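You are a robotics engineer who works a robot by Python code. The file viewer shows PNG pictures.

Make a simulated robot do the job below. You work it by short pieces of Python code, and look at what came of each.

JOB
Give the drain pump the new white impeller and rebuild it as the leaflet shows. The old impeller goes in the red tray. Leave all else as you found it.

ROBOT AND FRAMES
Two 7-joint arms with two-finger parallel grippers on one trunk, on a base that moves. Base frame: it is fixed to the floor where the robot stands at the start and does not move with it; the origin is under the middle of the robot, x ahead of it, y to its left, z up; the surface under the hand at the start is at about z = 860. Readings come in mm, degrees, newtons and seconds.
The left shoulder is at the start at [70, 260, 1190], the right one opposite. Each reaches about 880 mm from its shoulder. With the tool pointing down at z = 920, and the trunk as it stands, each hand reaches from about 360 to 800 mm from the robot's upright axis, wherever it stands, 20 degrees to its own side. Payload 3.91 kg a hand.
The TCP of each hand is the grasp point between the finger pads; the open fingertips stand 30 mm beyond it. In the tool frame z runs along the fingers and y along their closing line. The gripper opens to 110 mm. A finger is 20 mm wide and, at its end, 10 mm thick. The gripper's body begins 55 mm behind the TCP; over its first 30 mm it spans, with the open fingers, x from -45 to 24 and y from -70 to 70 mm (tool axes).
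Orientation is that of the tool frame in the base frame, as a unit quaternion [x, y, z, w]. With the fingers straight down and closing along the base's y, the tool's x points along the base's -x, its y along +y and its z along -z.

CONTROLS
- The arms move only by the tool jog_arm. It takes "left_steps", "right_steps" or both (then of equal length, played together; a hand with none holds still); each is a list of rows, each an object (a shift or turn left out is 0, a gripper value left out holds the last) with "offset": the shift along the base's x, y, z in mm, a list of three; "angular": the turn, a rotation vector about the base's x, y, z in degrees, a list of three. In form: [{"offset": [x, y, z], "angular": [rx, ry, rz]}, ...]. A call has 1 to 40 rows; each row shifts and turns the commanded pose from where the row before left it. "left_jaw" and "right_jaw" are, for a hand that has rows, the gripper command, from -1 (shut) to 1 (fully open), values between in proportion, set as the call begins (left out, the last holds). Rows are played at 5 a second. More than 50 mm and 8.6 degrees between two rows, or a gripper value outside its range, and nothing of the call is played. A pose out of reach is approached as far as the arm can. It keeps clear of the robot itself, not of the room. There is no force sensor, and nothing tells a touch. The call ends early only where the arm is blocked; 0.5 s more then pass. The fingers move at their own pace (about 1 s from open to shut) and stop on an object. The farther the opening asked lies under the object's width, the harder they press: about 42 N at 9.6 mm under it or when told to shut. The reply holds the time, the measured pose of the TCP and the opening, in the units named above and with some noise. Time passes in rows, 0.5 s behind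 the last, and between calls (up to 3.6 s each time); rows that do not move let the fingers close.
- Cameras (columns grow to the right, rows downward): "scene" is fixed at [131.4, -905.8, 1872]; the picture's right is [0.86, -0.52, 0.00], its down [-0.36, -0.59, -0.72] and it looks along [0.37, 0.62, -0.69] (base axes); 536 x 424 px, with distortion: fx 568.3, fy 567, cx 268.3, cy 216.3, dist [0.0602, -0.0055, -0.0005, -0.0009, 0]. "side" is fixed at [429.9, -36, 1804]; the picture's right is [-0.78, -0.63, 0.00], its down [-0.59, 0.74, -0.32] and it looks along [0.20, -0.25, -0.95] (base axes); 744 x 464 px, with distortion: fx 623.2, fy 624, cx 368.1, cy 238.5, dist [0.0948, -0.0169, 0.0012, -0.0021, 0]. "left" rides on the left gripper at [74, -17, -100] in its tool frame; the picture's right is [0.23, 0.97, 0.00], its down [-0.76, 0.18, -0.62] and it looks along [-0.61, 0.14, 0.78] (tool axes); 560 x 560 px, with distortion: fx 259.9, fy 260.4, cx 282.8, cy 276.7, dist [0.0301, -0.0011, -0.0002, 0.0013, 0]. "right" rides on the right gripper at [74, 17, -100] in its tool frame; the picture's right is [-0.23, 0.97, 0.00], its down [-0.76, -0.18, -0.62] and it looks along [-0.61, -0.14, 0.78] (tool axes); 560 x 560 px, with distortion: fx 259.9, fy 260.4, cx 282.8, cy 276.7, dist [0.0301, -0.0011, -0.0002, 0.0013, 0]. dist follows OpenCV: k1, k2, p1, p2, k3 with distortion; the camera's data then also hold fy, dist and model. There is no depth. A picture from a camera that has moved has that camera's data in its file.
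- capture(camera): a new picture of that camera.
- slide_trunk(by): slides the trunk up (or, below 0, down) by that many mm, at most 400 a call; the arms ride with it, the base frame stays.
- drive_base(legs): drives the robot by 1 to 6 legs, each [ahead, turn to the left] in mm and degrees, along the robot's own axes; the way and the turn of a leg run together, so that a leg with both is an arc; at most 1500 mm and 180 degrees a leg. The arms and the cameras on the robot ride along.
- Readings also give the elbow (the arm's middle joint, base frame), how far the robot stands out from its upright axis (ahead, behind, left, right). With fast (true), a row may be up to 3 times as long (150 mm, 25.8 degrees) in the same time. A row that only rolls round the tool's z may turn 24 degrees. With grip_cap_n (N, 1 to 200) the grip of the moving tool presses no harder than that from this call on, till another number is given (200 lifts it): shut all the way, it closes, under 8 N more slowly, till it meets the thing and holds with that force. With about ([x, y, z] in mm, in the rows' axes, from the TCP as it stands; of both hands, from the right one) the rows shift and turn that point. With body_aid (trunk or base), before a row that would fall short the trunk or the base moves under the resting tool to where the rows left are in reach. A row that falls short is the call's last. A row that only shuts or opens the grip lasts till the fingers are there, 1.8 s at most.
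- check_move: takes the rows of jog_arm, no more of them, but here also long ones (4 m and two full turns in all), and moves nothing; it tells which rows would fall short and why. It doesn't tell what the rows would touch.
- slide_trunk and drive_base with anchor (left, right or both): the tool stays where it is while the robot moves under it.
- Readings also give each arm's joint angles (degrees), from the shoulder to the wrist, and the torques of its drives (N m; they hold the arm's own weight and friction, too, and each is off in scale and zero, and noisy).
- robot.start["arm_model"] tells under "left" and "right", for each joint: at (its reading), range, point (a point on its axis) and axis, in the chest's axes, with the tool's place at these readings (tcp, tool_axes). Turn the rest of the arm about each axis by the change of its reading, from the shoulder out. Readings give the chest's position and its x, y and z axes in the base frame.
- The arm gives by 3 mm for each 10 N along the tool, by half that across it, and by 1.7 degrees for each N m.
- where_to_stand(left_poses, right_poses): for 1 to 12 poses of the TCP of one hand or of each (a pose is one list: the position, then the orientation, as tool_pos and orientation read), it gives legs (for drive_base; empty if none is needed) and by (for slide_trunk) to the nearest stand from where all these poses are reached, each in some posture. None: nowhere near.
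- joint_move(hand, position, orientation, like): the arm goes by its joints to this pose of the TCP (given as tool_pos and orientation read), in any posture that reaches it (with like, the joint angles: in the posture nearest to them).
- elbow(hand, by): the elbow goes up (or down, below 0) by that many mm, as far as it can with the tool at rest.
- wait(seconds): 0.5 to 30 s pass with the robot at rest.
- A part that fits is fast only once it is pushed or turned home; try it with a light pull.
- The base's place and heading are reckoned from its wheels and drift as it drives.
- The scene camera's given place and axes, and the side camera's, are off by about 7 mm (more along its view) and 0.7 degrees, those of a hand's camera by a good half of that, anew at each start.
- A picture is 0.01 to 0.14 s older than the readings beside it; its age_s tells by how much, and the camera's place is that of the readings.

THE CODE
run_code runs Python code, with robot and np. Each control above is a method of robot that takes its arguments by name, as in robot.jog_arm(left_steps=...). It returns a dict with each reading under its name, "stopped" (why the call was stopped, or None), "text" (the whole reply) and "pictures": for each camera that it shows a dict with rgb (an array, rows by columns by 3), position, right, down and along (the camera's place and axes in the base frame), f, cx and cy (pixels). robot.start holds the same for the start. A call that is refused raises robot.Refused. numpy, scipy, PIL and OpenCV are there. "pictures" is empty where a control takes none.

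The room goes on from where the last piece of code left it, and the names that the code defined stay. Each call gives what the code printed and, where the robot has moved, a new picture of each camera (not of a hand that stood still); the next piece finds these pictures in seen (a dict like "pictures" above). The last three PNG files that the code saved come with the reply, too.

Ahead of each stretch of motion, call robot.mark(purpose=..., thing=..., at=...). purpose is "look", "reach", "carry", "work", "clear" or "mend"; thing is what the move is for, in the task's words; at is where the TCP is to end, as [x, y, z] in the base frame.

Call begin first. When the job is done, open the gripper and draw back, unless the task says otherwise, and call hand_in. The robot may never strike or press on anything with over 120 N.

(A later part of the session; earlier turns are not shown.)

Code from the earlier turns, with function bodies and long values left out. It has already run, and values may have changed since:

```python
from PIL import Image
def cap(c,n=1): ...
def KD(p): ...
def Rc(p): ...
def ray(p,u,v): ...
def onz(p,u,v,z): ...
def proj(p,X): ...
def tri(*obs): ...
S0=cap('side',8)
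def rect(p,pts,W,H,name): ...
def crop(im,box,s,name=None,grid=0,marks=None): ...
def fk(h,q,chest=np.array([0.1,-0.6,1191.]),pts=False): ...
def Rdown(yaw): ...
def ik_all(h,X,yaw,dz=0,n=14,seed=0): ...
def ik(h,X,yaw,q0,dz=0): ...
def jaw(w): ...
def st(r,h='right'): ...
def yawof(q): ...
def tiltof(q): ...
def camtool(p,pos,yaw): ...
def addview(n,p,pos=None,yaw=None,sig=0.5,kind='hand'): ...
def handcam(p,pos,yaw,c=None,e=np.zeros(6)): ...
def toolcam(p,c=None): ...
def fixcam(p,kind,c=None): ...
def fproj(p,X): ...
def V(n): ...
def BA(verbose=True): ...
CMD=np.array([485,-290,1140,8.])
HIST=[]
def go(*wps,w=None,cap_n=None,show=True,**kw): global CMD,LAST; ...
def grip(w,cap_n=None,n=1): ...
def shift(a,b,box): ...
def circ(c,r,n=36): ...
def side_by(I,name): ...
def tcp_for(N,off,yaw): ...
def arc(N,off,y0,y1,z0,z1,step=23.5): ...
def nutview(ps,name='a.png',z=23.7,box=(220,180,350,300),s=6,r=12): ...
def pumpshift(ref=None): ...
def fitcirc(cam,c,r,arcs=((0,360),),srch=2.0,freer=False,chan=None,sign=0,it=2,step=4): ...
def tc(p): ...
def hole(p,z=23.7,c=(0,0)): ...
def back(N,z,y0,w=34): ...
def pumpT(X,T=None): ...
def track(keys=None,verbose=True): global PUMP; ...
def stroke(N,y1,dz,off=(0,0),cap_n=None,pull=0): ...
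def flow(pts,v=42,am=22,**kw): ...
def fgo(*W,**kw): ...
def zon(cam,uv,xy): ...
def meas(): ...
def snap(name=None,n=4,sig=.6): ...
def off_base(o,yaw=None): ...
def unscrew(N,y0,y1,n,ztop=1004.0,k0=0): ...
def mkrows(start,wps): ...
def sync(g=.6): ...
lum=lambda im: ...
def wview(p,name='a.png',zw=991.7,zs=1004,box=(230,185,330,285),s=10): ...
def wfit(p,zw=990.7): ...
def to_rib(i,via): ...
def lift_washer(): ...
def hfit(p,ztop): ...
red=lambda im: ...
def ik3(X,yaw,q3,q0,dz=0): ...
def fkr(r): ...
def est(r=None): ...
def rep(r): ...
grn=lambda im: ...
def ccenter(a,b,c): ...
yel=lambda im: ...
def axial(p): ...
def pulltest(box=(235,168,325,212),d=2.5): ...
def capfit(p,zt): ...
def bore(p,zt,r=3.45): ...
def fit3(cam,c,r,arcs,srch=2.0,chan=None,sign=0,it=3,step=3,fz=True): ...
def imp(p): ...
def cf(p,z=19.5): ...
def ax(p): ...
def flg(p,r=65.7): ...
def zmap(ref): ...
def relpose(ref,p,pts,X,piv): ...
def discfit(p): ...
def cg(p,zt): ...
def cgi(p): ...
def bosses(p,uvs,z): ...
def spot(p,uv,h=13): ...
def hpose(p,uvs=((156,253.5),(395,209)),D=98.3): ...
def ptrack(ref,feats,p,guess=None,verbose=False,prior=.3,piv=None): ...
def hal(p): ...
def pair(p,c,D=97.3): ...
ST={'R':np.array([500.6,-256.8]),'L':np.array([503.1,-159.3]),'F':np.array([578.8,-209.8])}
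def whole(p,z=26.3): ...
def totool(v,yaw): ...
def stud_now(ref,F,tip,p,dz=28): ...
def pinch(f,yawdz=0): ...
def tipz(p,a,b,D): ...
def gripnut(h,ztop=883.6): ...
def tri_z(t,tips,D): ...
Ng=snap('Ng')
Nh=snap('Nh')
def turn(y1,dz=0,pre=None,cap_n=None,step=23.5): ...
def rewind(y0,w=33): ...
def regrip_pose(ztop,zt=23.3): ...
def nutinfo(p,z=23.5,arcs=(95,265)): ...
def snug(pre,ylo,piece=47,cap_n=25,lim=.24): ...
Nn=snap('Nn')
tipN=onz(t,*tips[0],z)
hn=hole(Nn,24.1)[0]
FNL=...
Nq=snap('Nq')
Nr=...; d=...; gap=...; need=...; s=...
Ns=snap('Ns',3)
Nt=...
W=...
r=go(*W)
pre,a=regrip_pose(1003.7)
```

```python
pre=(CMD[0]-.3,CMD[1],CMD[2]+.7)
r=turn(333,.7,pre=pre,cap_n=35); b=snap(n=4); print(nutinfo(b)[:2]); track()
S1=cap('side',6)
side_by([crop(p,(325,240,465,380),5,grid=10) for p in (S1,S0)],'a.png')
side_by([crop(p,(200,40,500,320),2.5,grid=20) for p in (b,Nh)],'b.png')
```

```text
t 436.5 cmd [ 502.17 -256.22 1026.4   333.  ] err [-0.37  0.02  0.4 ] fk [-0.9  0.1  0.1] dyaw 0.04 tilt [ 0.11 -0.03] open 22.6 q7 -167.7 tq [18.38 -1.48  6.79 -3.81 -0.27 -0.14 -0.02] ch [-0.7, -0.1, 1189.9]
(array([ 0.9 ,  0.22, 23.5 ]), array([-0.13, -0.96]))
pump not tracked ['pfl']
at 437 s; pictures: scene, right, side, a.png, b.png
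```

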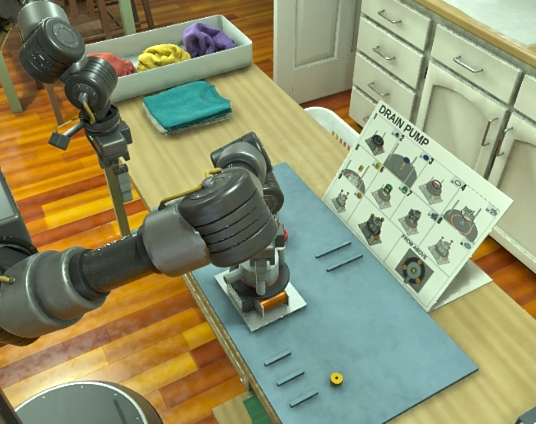

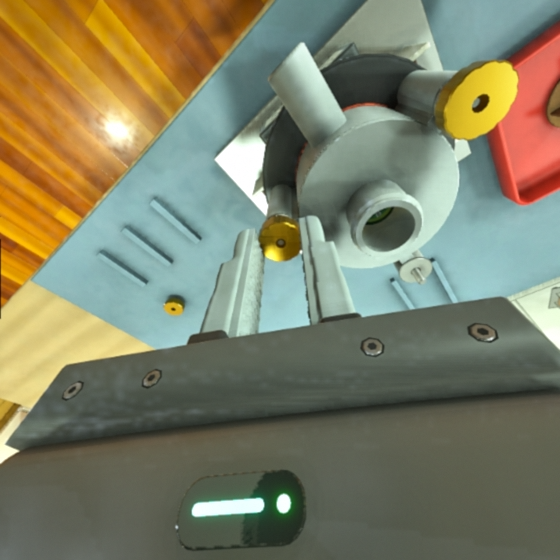

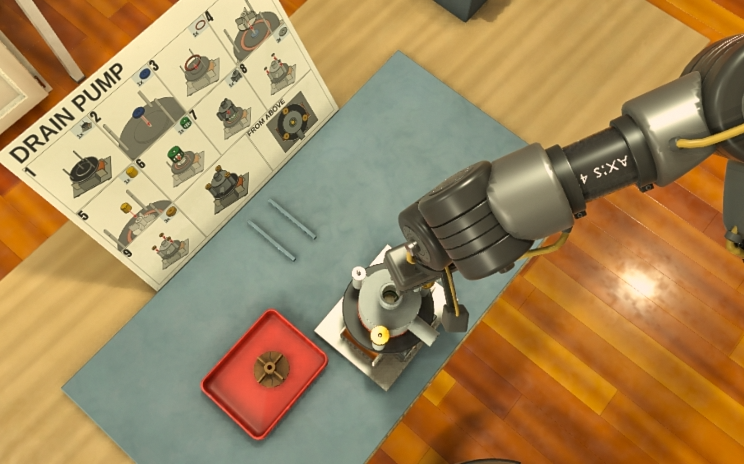

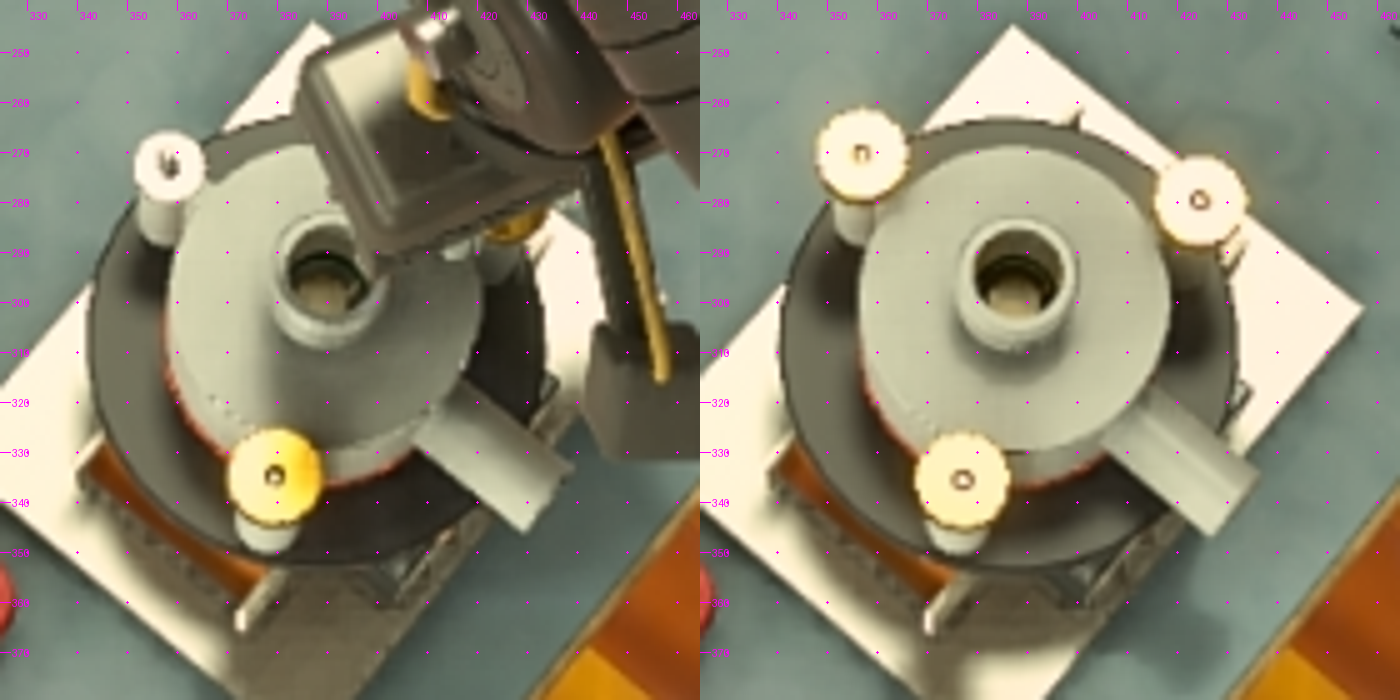

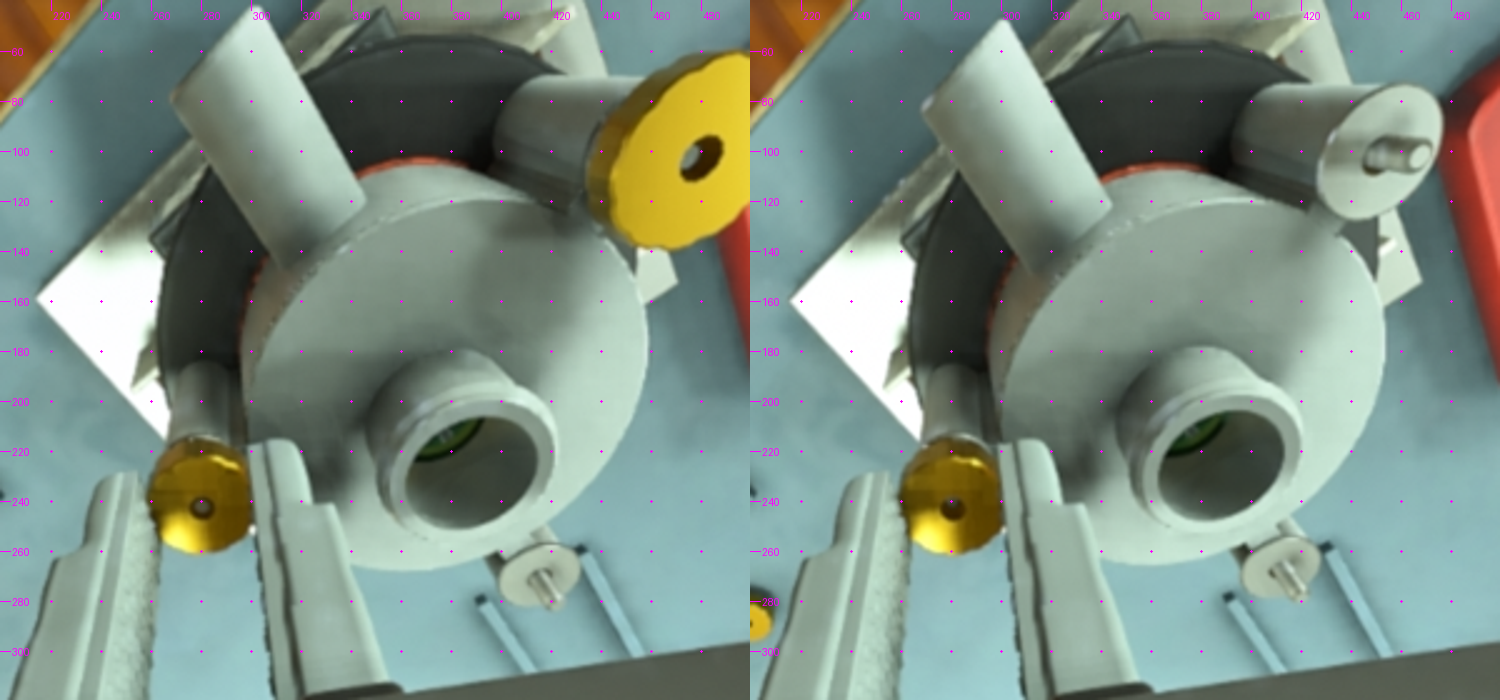

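```python
Fb=[((217,159),874,5),((467,156.5),874,5),((254,193),915,4),((351,47),915,4),((417,53),915,4),((261,136),915,4),((454,137),915,4),((266,175),935,5),((362,56),935,6),((330,64),935,6)]
Fh=[((301,48),957,6),((270,82),957,6),((343,122),968,5),((313,147),968,5),((385,203),1014,7),((364,228),1014,7),((413,222),1014,7),((390,248),1014,7),((452,176),988,7),((362,265),988,7),((432,233),988,7),((385,120),988,6),((378,179),988,6),((395,98),940,6),((412,268),990,6)]
Fh=Fh[:-1]
pvv=np.array([525,-208,935.2])
def htilt(ref,Fb,Fh,p,name=''):
    x1=ptrack(ref,Fb,p,piv=pvv,prior=1.); x2=ptrack(ref,Fh,p,piv=pvv,prior=30,guess=x1[0]); print(name,'base',x1,'\n  housing',x2,'\n  housing vs base (shift at flange level, tilt)',(x1[0]-x2[0]).round(2)); return x1[0]-x2[0]
for n,p in [('Ng',Ng),('now',b)]: htilt(Nh,Fb,Fh,p,n)
side_by([crop(p,(385,240,445,300),10,grid=10) for p in (b,Nh)],'a.png')
side_by([crop(p,(280,85,420,200),5,grid=10) for p in (b,Nh)],'b.png')
```

```text
Ng base (array([ 0.03, -0.38,  4.51, -0.01, -0.03,  0.18]), 10, np.float64(0.06)) 
  housing (array([ 0.19, -0.5 ,  4.07,  0.05,  0.11,  0.12]), 13, np.float64(0.13)) 
  housing vs base (shift at flange level, tilt) [-0.16  0.12  0.44 -0.06 -0.14  0.06]
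now base (array([ 0.77, -0.43, -3.76, -0.16, -0.29,  0.32]), 9, np.float64(0.13)) 
  housing (array([ 0.98, -1.19, -5.31, -1.22,  0.82,  0.42]), 12, np.float64(0.14)) 
  housing vs base (shift at flange level, tilt) [-0.21  0.76  1.55  1.06 -1.11 -0.1 ]
at 437 s; pictures: a.png, b.png
```

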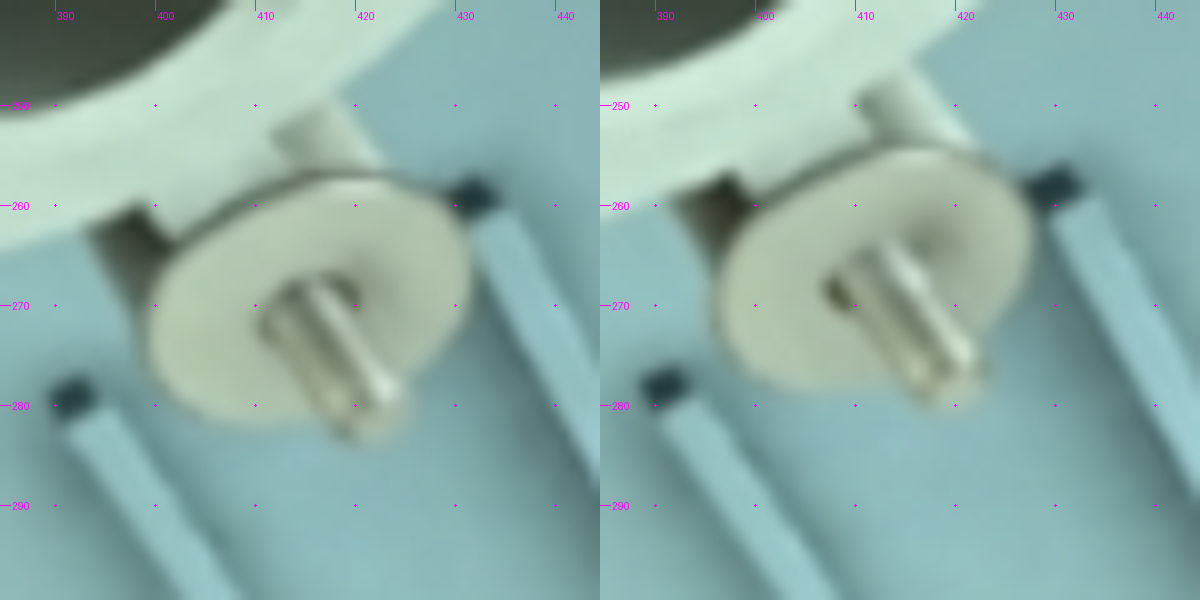

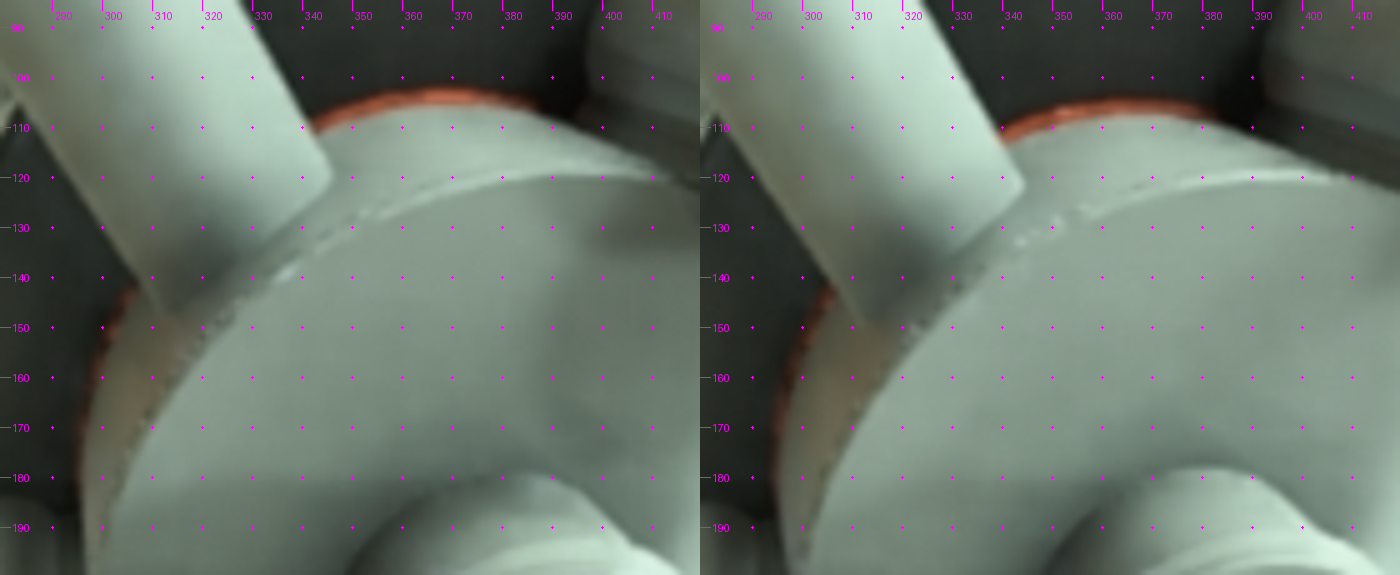

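```python
robot.mark(purpose='work',thing='second thumb nut',at=[*ST['L'],1029])
go((CMD[0],CMD[1],CMD[2]-.5,CMD[3]),w=36,cap_n=200,show=False)
W=flow([(CMD[0],CMD[1],1044,333),(502.5,-240,1055,334),(503.5,-175,1056,339),(503.8,-157.8,1046,341),(503.8,-157.8,1027,341)],v=36,am=8.3)
r=go(*W); IM=[]
for k in (1,2,3):
    if k>1: rewind(341)
    pre,a=regrip_pose(1007.4-.7*k)
    r=turn(7,-.7,pre=pre,cap_n=25); b=snap(n=3); IM.append(b); print('  z',b['tcp'][2].round(1),nutinfo(b)[:2])
    if abs(r['right_joint torques'][6])>.22: break
side_by([crop(p,(255,215,307,270),7) for p in [Nt]+IM],'a.png')
side_by([crop(p,(70,80,370,320),2.5,grid=20) for p in (Nt,b)],'b.png')
```

```text
t 439.6 cmd [ 503.77 -157.82 1027.    341.  ] err [-2.37 -0.38  2.9 ] fk [-1.4  0.2  2.3] dyaw -0.00 tilt [-0.15 -0.21] open 36.2 q7 -164.2 tq [17.25  0.63  5.81 -2.85  0.06 -0.15  0.03] ch [0.3, -1.7, 1189.5]
  nut at [ 0.14 -0.9  22.71] (2.71, 0.1, 90) tcp [ 502.5 -157.4 1029.4]
t 444.2 cmd [ 503.47 -158.52 1026.3     7.  ] err [-0.87 -0.78  3.9 ] fk [-2.2  0.2  2.6] dyaw -0.01 tilt [-0.09 -0.35] open 23.7 q7 167.1 tq [15.6   0.52  5.11 -2.04 -0.67  0.01  0.03] ch [-1.2, 0.7, 1190.2]
  z 1029.3 (array([-0.07,  0.14, 23.5 ]), array([-0.22, -2.74]))
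  nut at [ 0.27  0.44 22.9 ] (2.68, 0.08, 90) tcp [ 501.5 -157.7 1028.9]
t 453.2 cmd [ 503.47 -158.52 1025.6     7.  ] err [-1.77 -0.08  2.9 ] fk [-2.1  0.6  3.7] dyaw -0.12 tilt [ 0.02 -0.34] open 22.4 q7 167.5 tq [15.37 -0.16  5.31 -2.47  0.13 -0.05  0.04] ch [-1.5, 0.5, 1190.6]
  z 1028.9 (array([ 0.04,  0.21, 23.5 ]), array([-0.18, -1.76]))
  nut at [ 0.7   1.04 22.45] (2.57, 0.09, 90) tcp [ 502.5 -159.5 1027.8]
t 462.0 cmd [ 503.27 -157.82 1025.4     7.  ] err [-2.07 -0.68  2.6 ] fk [-2.6 -0.1  2.4] dyaw -0.12 tilt [0. 0.] open 22.7 q7 167.4 tq [16.73  0.68  5.39 -2.97 -0.67  0.03 -0.01] ch [-0.9, 0.7, 1189.8]
  z 1027.9 (array([-0.52,  0.22, 23.5 ]), array([-0.03, -1.04]))
at 462 s; pictures: scene, right, side, a.png, b.png
```

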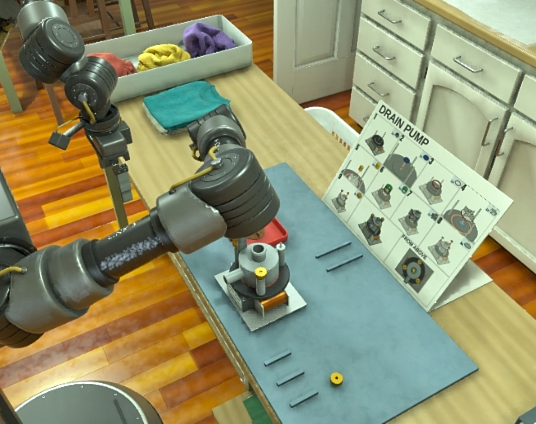

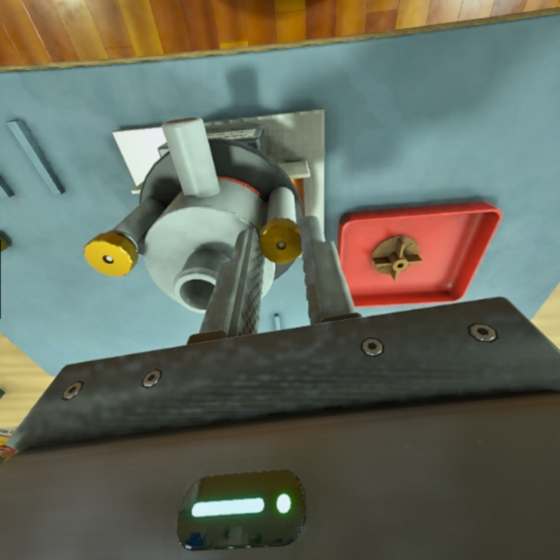

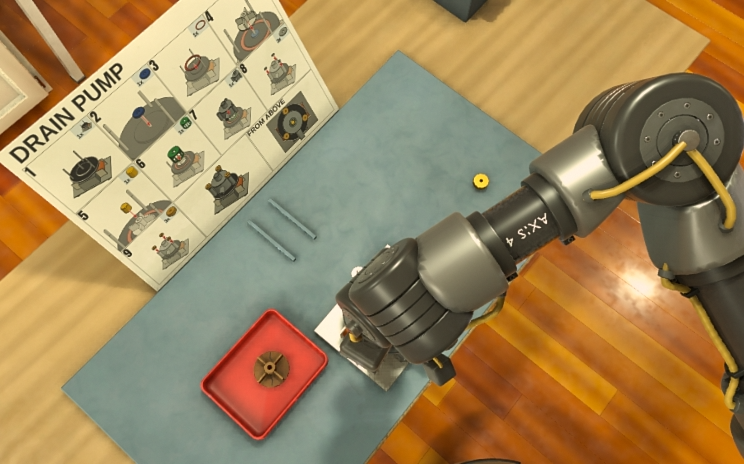

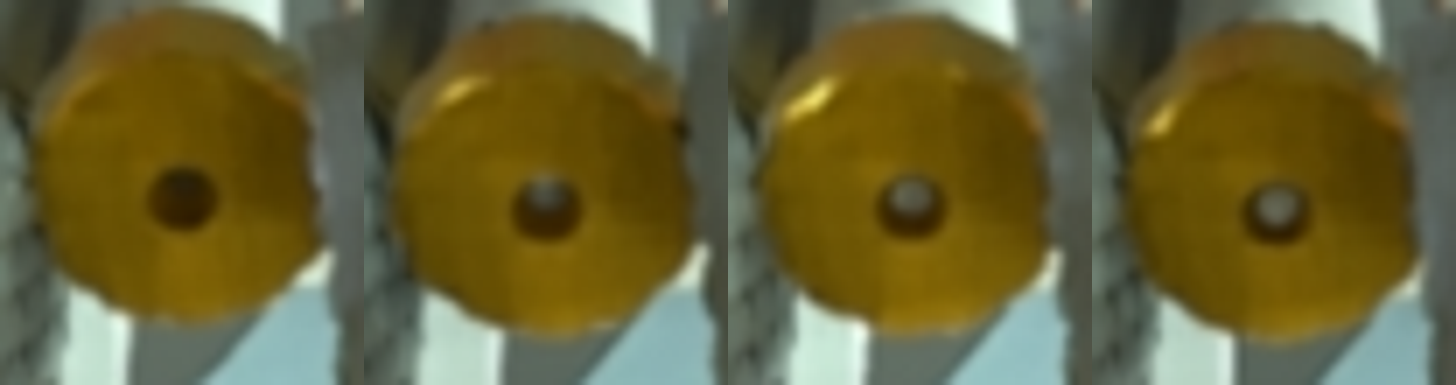

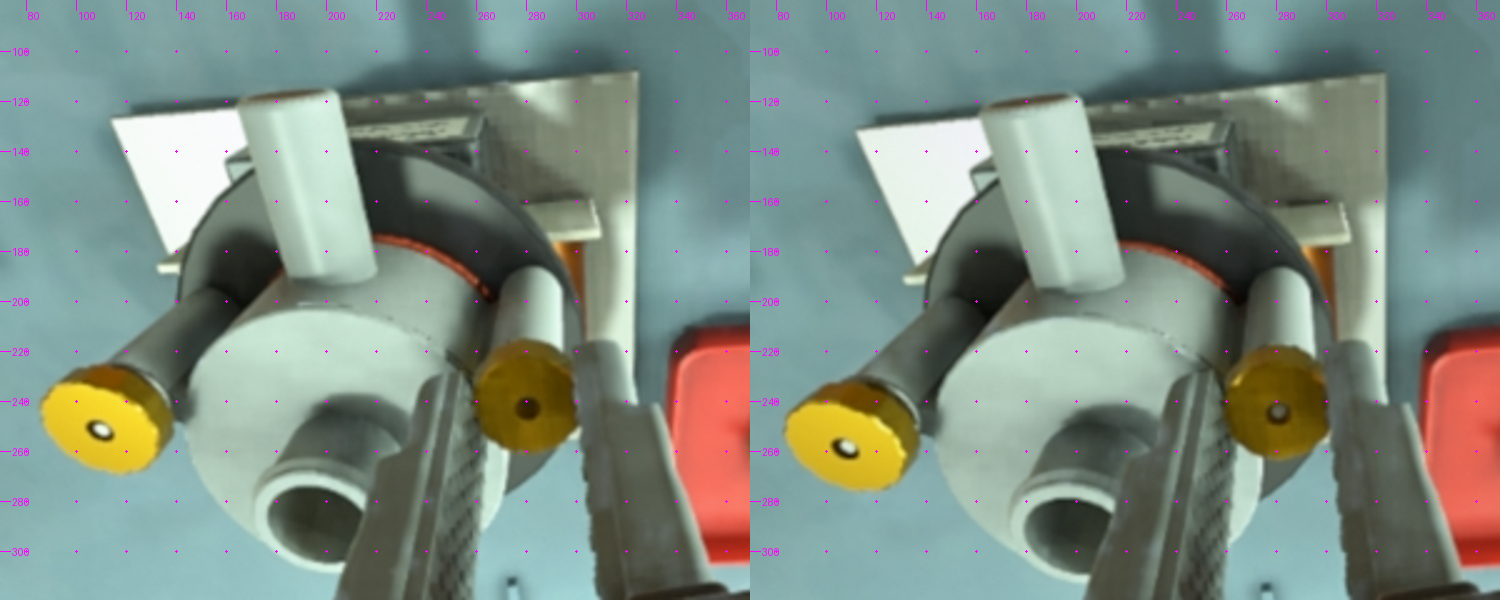

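```python
Sx=cap('side',3); Cx=cap('scene',3); Rx=snap(n=3)
Image.fromarray(Sx['rgb']).resize((1488,928),Image.BICUBIC).save('s.png')
Image.fromarray(Cx['rgb']).resize((1072,848),Image.BICUBIC).save('c.png')
Image.fromarray(Rx['rgb']).resize((1120,1120),Image.BICUBIC).save('r.png')
for c,r in HIST[-60:]:
    print(c.round(1), r['right_tool_pos'], r['right_opening'], r['right_joint torques'][6], r['right_joint angles'][6])
```

```text
[ 504.2 -159.9 1015.4  118. ] [503.1, -159.3, 1017.5] 18.0 -0.02 56.7
[ 504.2 -159.9 1015.4  118. ] [503.4, -159.3, 1017.3] 31.9 0.0 56.9
[ 503.  -162.9 1048.6  118.9] [502.1, -162.7, 1052.4] 31.9 0.0 55.6
[ 466.7 -474.7  916.   177.5] [467.2, -476.3, 917.0] 31.9 -0.02 -47.2
[ 466.2 -473.5  902.8  177.5] [466.9, -473.6, 904.5] 31.9 0.02 -47.4
[ 465.7 -474.   902.8  177.5] [465.4, -474.4, 904.8] 19.3 0.02 -47.5
[ 580.  -209.8 1053.   178. ] [579.3, -211.7, 1060.0] 19.3 0.03 -24.4
[ 580.5 -208.4 1030.   178. ] [580.3, -208.1, 1034.0] 19.3 0.0 -22.8
[ 580.1 -208.4 1026.7  178. ] [580.0, -210.8, 1030.1] 19.3 0.04 -22.8
[ 579.4 -208.  1026.9  178. ] [578.4, -208.2, 1029.8] 19.3 0.01 -22.5
[ 579.4 -208.  1022.4  178. ] [578.2, -209.4, 1025.5] 19.3 0.04 -22.4
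[ 579.6 -207.7 1013.4  178. ] [577.9, -208.9, 1016.6] 19.3 -0.06 -22.0
[ 579.6 -207.7 1013.4  178. ] [578.2, -209.0, 1016.1] 36.2 0.05 -22.1
[ 579.6 -207.7 1033.7  178. ] [575.7, -208.9, 1036.4] 36.2 0.02 -22.7
[ 542.8 -374.5  920.   180. ] [540.5, -374.1, 919.5] 36.2 0.05 -39.1
[ 542.7 -374.1  907.4  180. ] [540.2, -374.8, 907.1] 36.2 0.03 -39.2
[ 543.  -373.5  906.8  180. ] [542.0, -373.4, 909.3] 22.3 0.01 -39.3
[ 502.1 -256.8 1070.   333. ] [500.1, -258.0, 1072.8] 22.3 0.03 -169.1
[ 502.7 -254.9 1041.   333. ] [501.1, -255.6, 1044.2] 22.3 0.1 -167.3
[ 503.5 -256.  1038.2  333. ] [499.9, -256.5, 1039.2] 22.3 0.0 -167.5
[ 503.6 -255.7 1033.2  333. ] [501.3, -257.9, 1036.0] 22.3 0.07 -167.6
[ 503.4 -255.4 1026.6  333. ] [501.1, -257.7, 1031.6] 22.3 0.08 -167.5
[ 503.4 -255.4 1026.5    0. ] [502.9, -257.2, 1031.5] 22.3 0.06 163.2
[ 503.4 -255.4 1026.5  333. ] [502.5, -255.1, 1027.7] 33.4 0.02 -167.6
[ 502.6 -256.2 1026.7    0. ] [501.0, -255.6, 1028.0] 24.1 -0.11 163.5
[ 502.6 -256.2 1026.7  333. ] [501.7, -258.1, 1029.5] 33.0 -0.01 -168.3
[ 502.7 -254.7 1025.9    0. ] [501.2, -257.4, 1026.7] 22.4 0.06 163.6
[ 502.7 -254.7 1025.9  333. ] [503.3, -255.0, 1027.1] 33.4 0.01 -167.9
[ 502.1 -255.  1025.8    0. ] [502.7, -255.5, 1027.8] 22.4 0.01 164.0
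[ 502.1 -255.  1025.8  333. ] [499.9, -254.9, 1028.7] 33.6 0.09 -167.2
[ 502.4 -256.2 1024.9  263. ] [501.7, -256.1, 1028.2] 24.2 -0.03 -98.4
[ 502.4 -256.2 1024.8  193. ] [502.6, -256.8, 1027.0] 24.2 0.09 -29.4
[ 502.4 -256.2 1024.7  123. ] [500.8, -257.4, 1026.4] 22.5 0.11 40.7
[ 502.4 -256.2 1024.6   53. ] [501.3, -257.5, 1026.2] 22.5 0.09 110.8
[ 502.4 -256.2 1024.5    0. ] [501.0, -257.9, 1026.7] 22.5 0.18 162.9
[ 502.4 -256.2 1024.5  188. ] [500.7, -258.0, 1026.2] 33.6 0.03 -23.2
[ 503.  -256.4 1024.5  141. ] [501.5, -258.2, 1027.6] 22.3 0.19 23.2
[ 503.  -256.4 1024.5   94. ] [501.0, -258.3, 1027.5] 23.1 0.33 69.3
[ 503.  -256.4 1024.5   94. ] [501.2, -258.5, 1027.4] 36.4 0.02 69.7
[ 504.5 -263.3 1050.6   99.6] [503.7, -265.7, 1051.8] 36.4 0.01 62.1
[ 541.  -425.5  918.   180. ] [540.0, -426.6, 920.2] 36.4 0.01 -48.1
[ 541.  -423.4  905.1  180. ] [540.9, -425.2, 906.6] 36.4 0.01 -47.7
[ 541.  -423.4  905.1  180. ] [541.6, -424.7, 907.9] 22.8 0.05 -47.9
[ 504.1 -159.3 1070.   341. ] [502.5, -160.9, 1073.6] 22.6 0.03 -166.3
[ 503.8 -157.9 1040.8  341. ] [503.2, -159.6, 1042.8] 22.6 0.03 -165.1
[ 503.7 -157.5 1039.5  341. ] [501.9, -159.2, 1041.2] 22.6 0.05 -164.9
[ 503.8 -157.2 1033.5  341. ] [503.1, -157.4, 1035.3] 22.6 0.08 -164.6
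[ 503.8 -157.5 1028.   341. ] [502.6, -158.9, 1032.4] 22.6 0.02 -164.5
[ 503.8 -157.5 1028.   174. ] [503.5, -159.4, 1031.2] 22.6 -0.03 0.9
[ 503.8 -157.5 1028.     7. ] [502.6, -158.5, 1030.4] 22.6 0.12 166.8
[ 503.8 -157.5 1028.     7. ] [502.5, -158.8, 1028.3] 36.7 0.04 167.0
[ 502.5 -256.2 1025.     2. ] [501.6, -255.6, 1024.6] 36.7 0.08 161.6
[ 502.2 -256.2 1026.4  333. ] [501.8, -256.2, 1026.8] 22.6 -0.02 -167.7
[ 502.2 -256.2 1025.9  333. ] [501.3, -256.4, 1028.1] 36.2 0.0 -167.6
[ 503.8 -157.8 1027.   341. ] [501.4, -158.2, 1029.9] 36.2 0.03 -164.2
[ 503.5 -158.5 1026.3    7. ] [502.6, -159.3, 1030.2] 23.7 0.03 167.1
[ 503.5 -158.5 1026.3  341. ] [501.1, -158.8, 1028.3] 32.6 -0.01 -162.9
[ 503.5 -158.5 1025.6    7. ] [501.7, -158.6, 1028.5] 22.4 0.04 167.5
[ 503.5 -158.5 1025.6  341. ] [501.3, -160.2, 1027.1] 33.5 0.03 -162.5
[ 503.3 -157.8 1025.4    7. ] [501.2, -158.5, 1028.0] 22.7 -0.01 167.4
at 462 s; pictures: s.png, c.png, r.png
```

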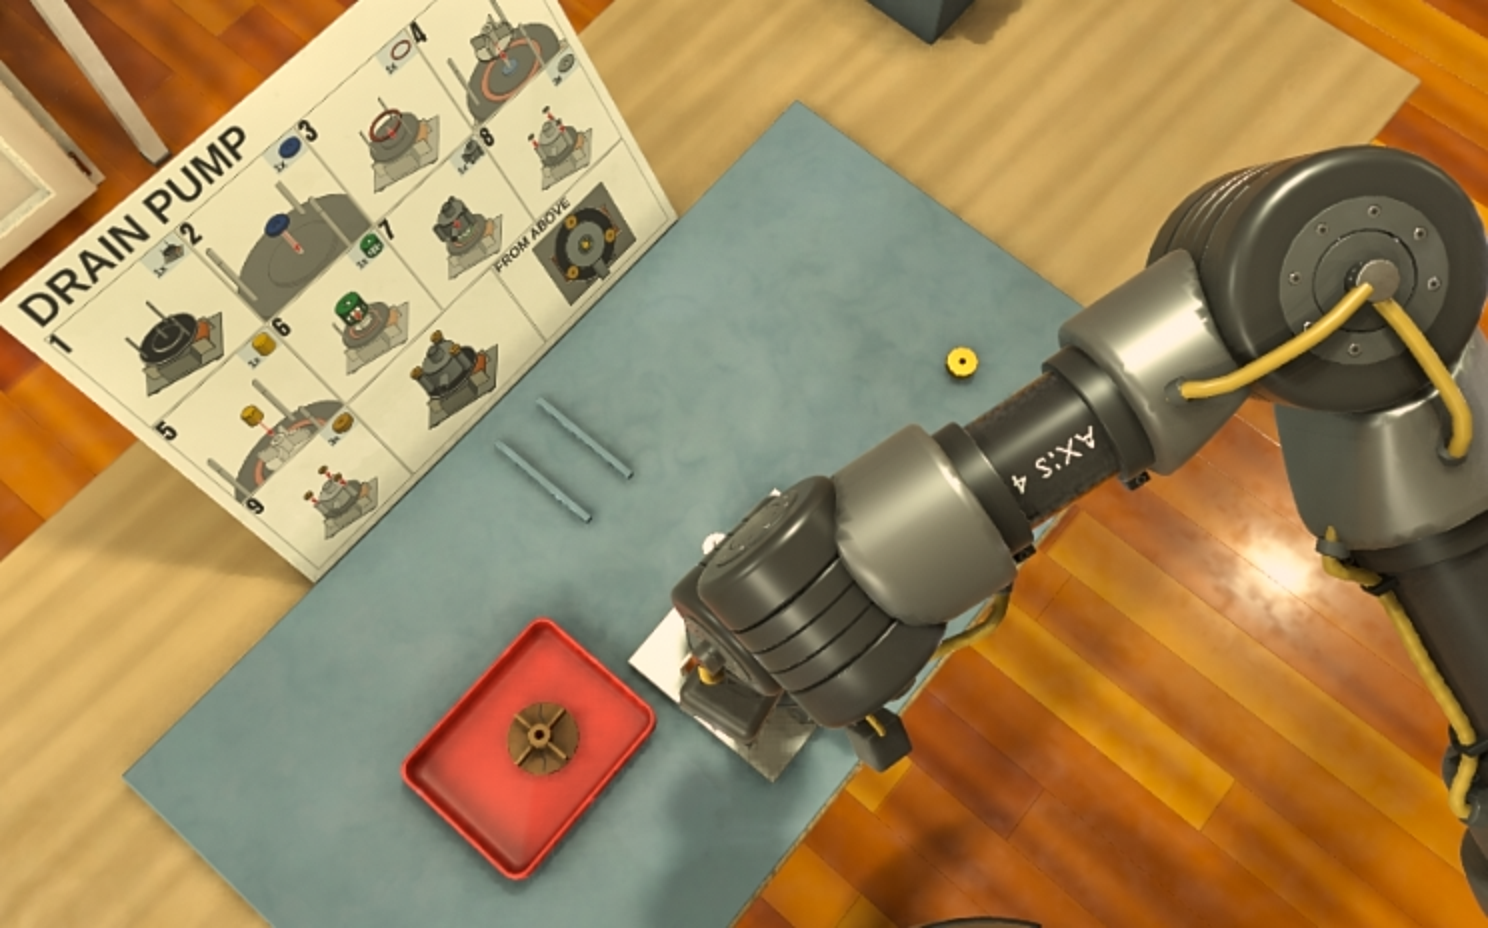

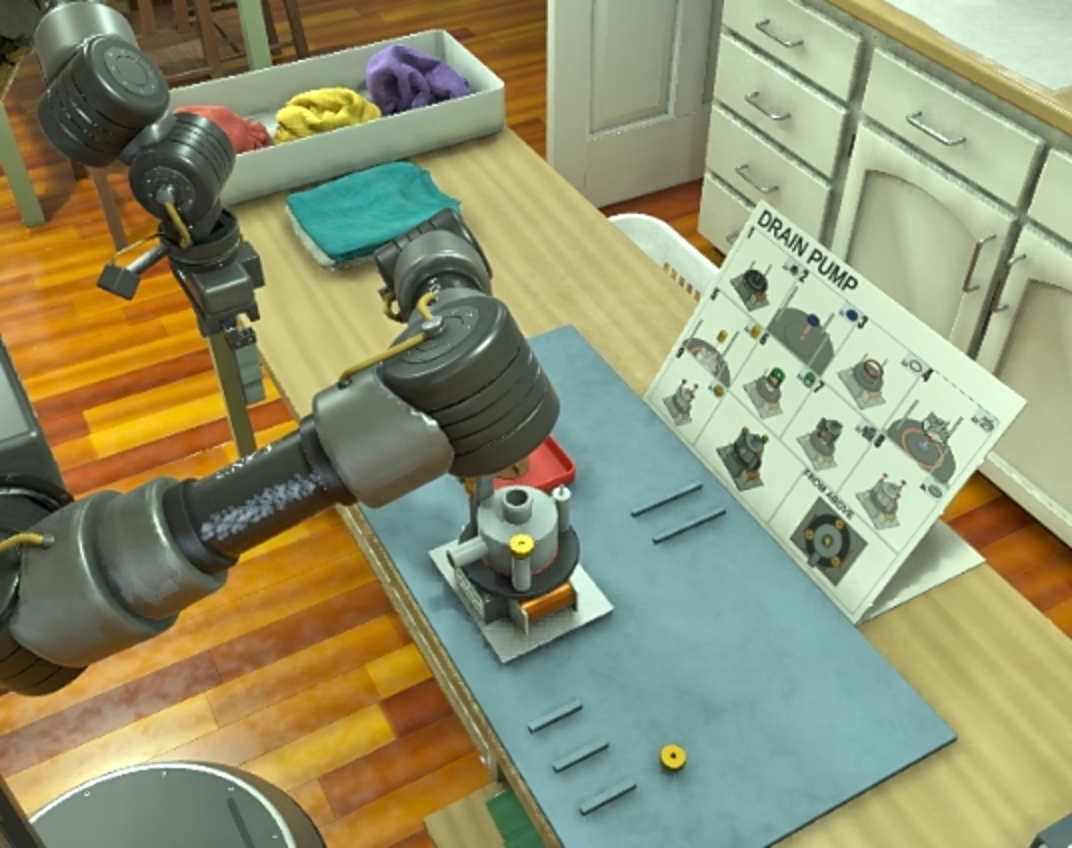

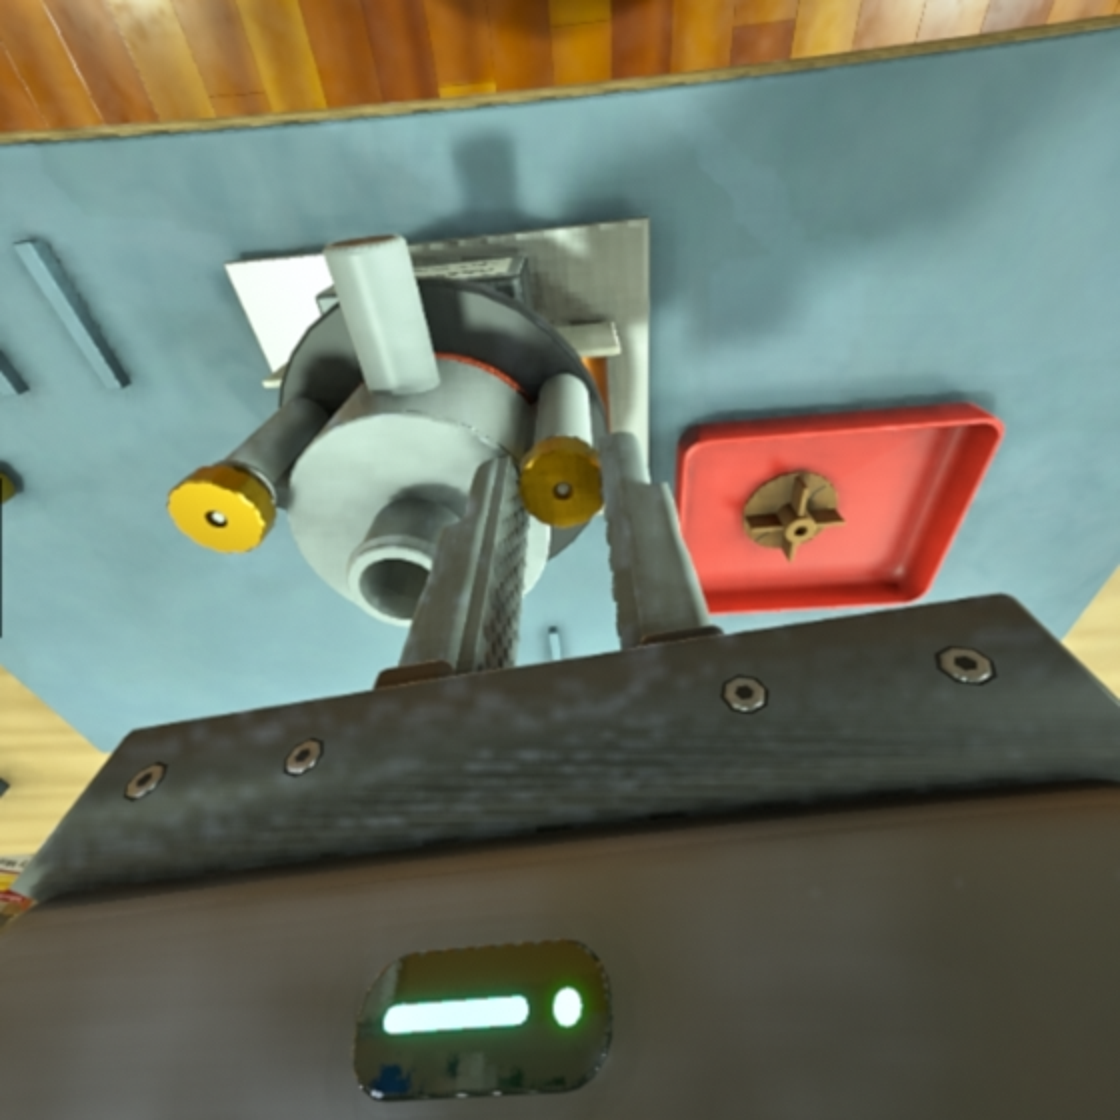

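```python
robot.mark(purpose='clear',thing='second thumb nut',at=[503,-158,1056])
grip(36,cap_n=200)
robot.mark(purpose='reach',thing='third thumb nut',at=[540.3,-475.8,920])
W=flow([(503.3,-158.0,1050,8),(505,-175,1062,20),(514,-260,1060,75),(532,-390,1020,145),(541.7,-472,948,178),(541.7,-475,918,180)])
print(np.round(W,1)[:,:4])
fgo(*W)
Nu=snap(n=3); h=hole(Nu,Nu['tcp'][2]-883.6); print(h,Nu['tcp'])
crop(Nu['rgb'],(200,160,360,320),6,'a.png',marks=fproj(tc(Nu),h[0]))
```

```text
t 462.9 cmd [ 503.27 -157.82 1025.4     7.  ] err [-1.97 -1.08  2.5 ] fk [-1.9 -0.5  2.6] dyaw -0.12 tilt [-0.11 -0.01] open 36.6 q7 167.2 tq [17.24  0.08  6.53 -2.77 -0.05 -0.09  0.07] ch [-1.0, 0.5, 1189.8]
[[ 503.3 -157.9 1045.4    7.6]
 [ 505.8 -183.2 1062.    25.6]
 [ 509.  -214.4 1061.5   46.5]
 [ 512.5 -247.4 1060.5   67.4]
 [ 516.9 -282.7 1057.5   88.3]
 [ 522.1 -319.7 1048.3  109.2]
 [ 527.5 -356.9 1034.9  128.9]
 [ 532.4 -392.9 1018.6  146.3]
 [ 536.7 -427.3  998.9  160.3]
 [ 540.4 -457.9  973.6  172. ]
 [ 541.7 -473.6  937.9  179. ]
 [ 541.7 -475.   918.   180. ]]
t 465.8 cmd [ 541.67 -475.02  918.    180.  ] err [-1.77 -1.28  3.8 ] fk [-2.3 -2.   3.6] dyaw 0.34 tilt [-0.    0.11] open 36.6 q7 -56.8 tq [16.18 -3.29  5.86 -1.52  0.08 -0.17  0.02] ch [-0.7, -1.2, 1189.2]
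(array([ 1.39, -1.47, 38.29]), 2.85, 0.05, 90) [ 539.81 -476.44  921.89]
at 466 s; pictures: scene, right, side, a.png
```

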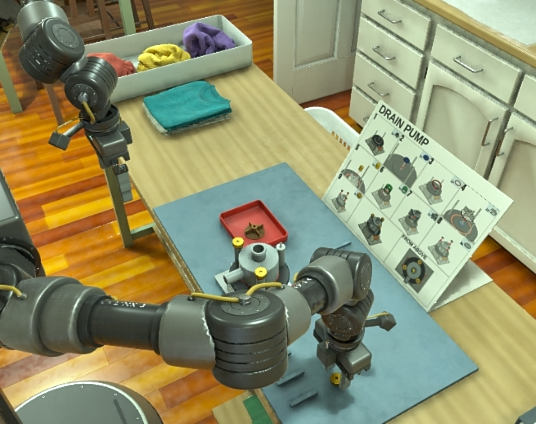

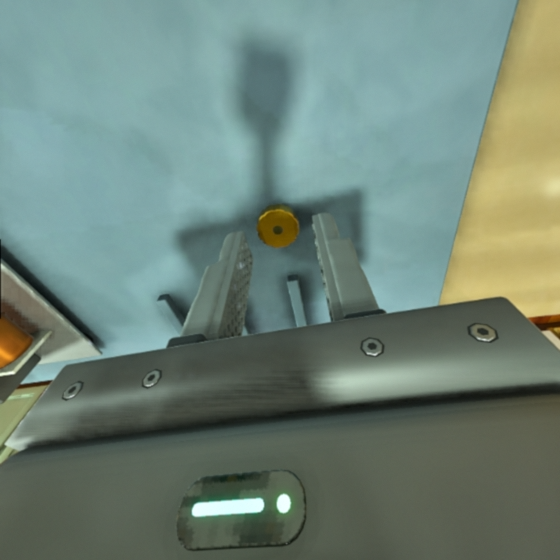

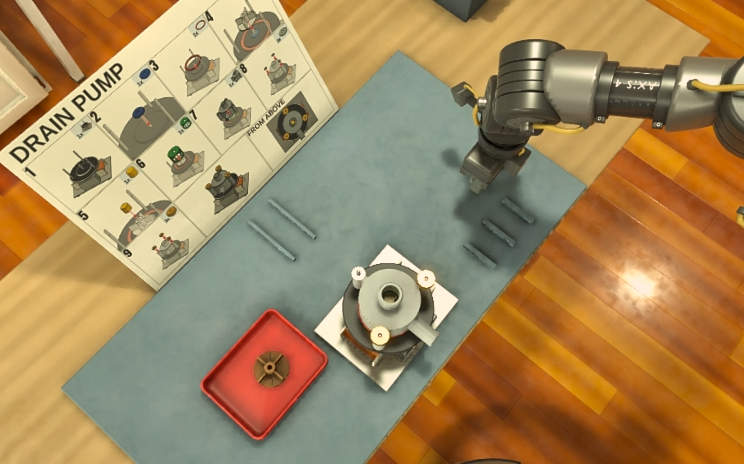

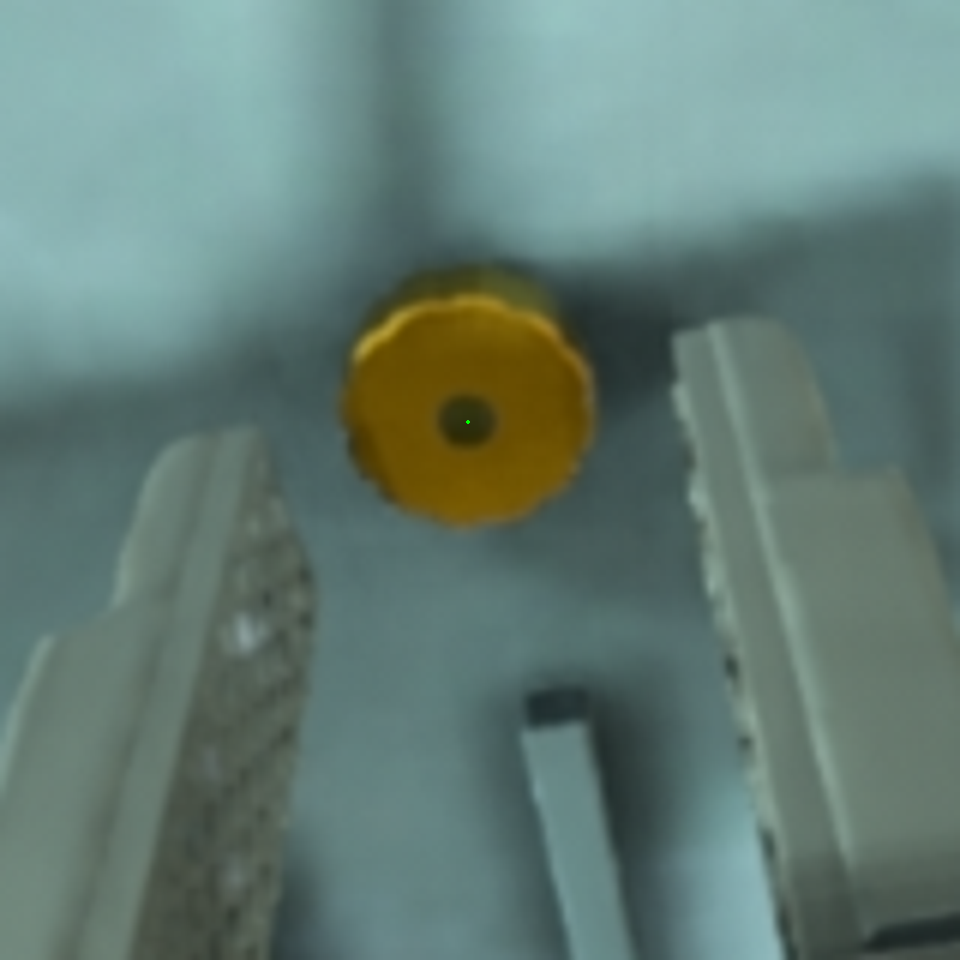

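```python
d=off_base(h[0][:2]-[.1,.15])*.85; print(d)
go((CMD[0]+d[0],CMD[1]+d[1],CMD[2]-14.0,180,8,8))
Nv=snap(n=3); h=hole(Nv,Nv['tcp'][2]-883.6); print(h,Nv['tcp'])
```

```text
[1.1  1.37]
t 466.7 cmd [ 542.77 -473.62  904.    180.  ] err [-2.77 -0.78  2.6 ] fk [-2.6 -2.2  3. ] dyaw 0.23 tilt [0.11 0.11] open 36.6 q7 -56.4 tq [16.26 -2.91  5.78 -1.48  0.15 -0.2   0.03] ch [-0.4, -1.7, 1189.2]
(array([ 1.31,  0.54, 23.04]), 2.86, 0.04, 90) [ 540.32 -475.14  906.64]
at 467 s; pictures: scene, right, side
```

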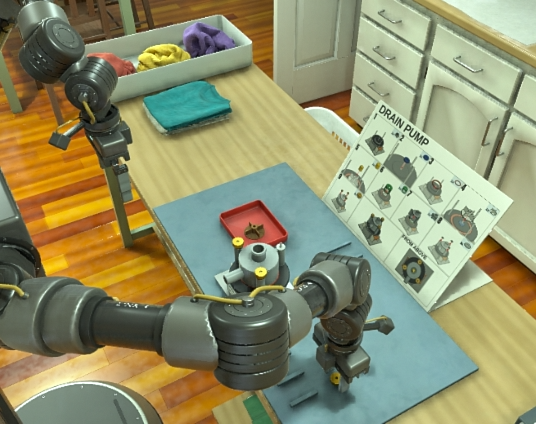

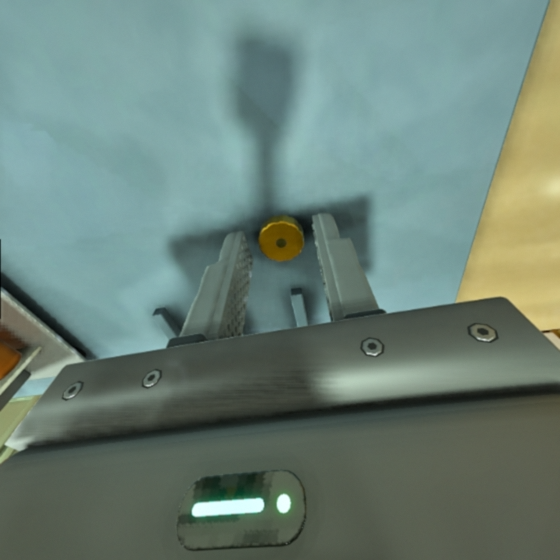

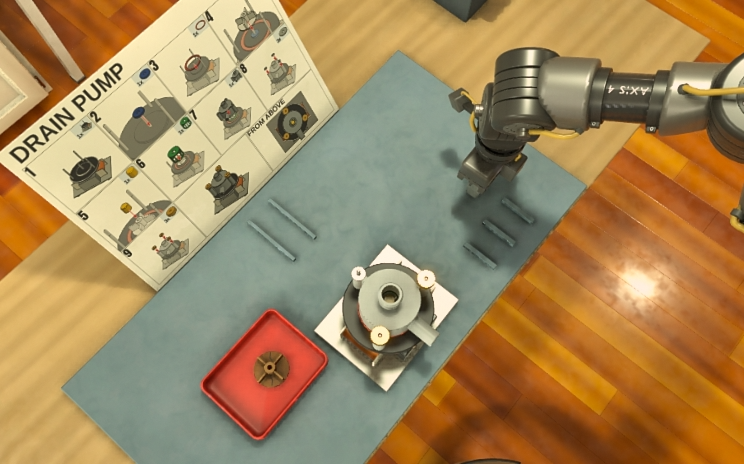

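```python
Nw,hn=gripnut(h)
print(hn,Nw['tcp'])
crop(Nw['rgb'],(220,180,340,300),8,'a.png',marks=fproj(tc(Nw),hn))
```

```text
t 467.6 cmd [ 543.57 -473.92  904.3   180.  ] err [-2.27  0.12  3.  ] fk [-2.8 -1.5  3.3] dyaw 0.23 tilt [0.11 0.11] open 24.1 q7 -56.4 tq [16.48 -3.58  6.6  -2.08  0.02 -0.05  0.03] ch [-0.5, -1.5, 1189.2]
nut in hand (array([-0.18,  0.1 , 24.13]), 2.86, 0.03, 90)
[-0.18  0.1  24.13] [ 541.53 -474.51  907.73]
at 468 s; pictures: scene, right, side, a.png
```

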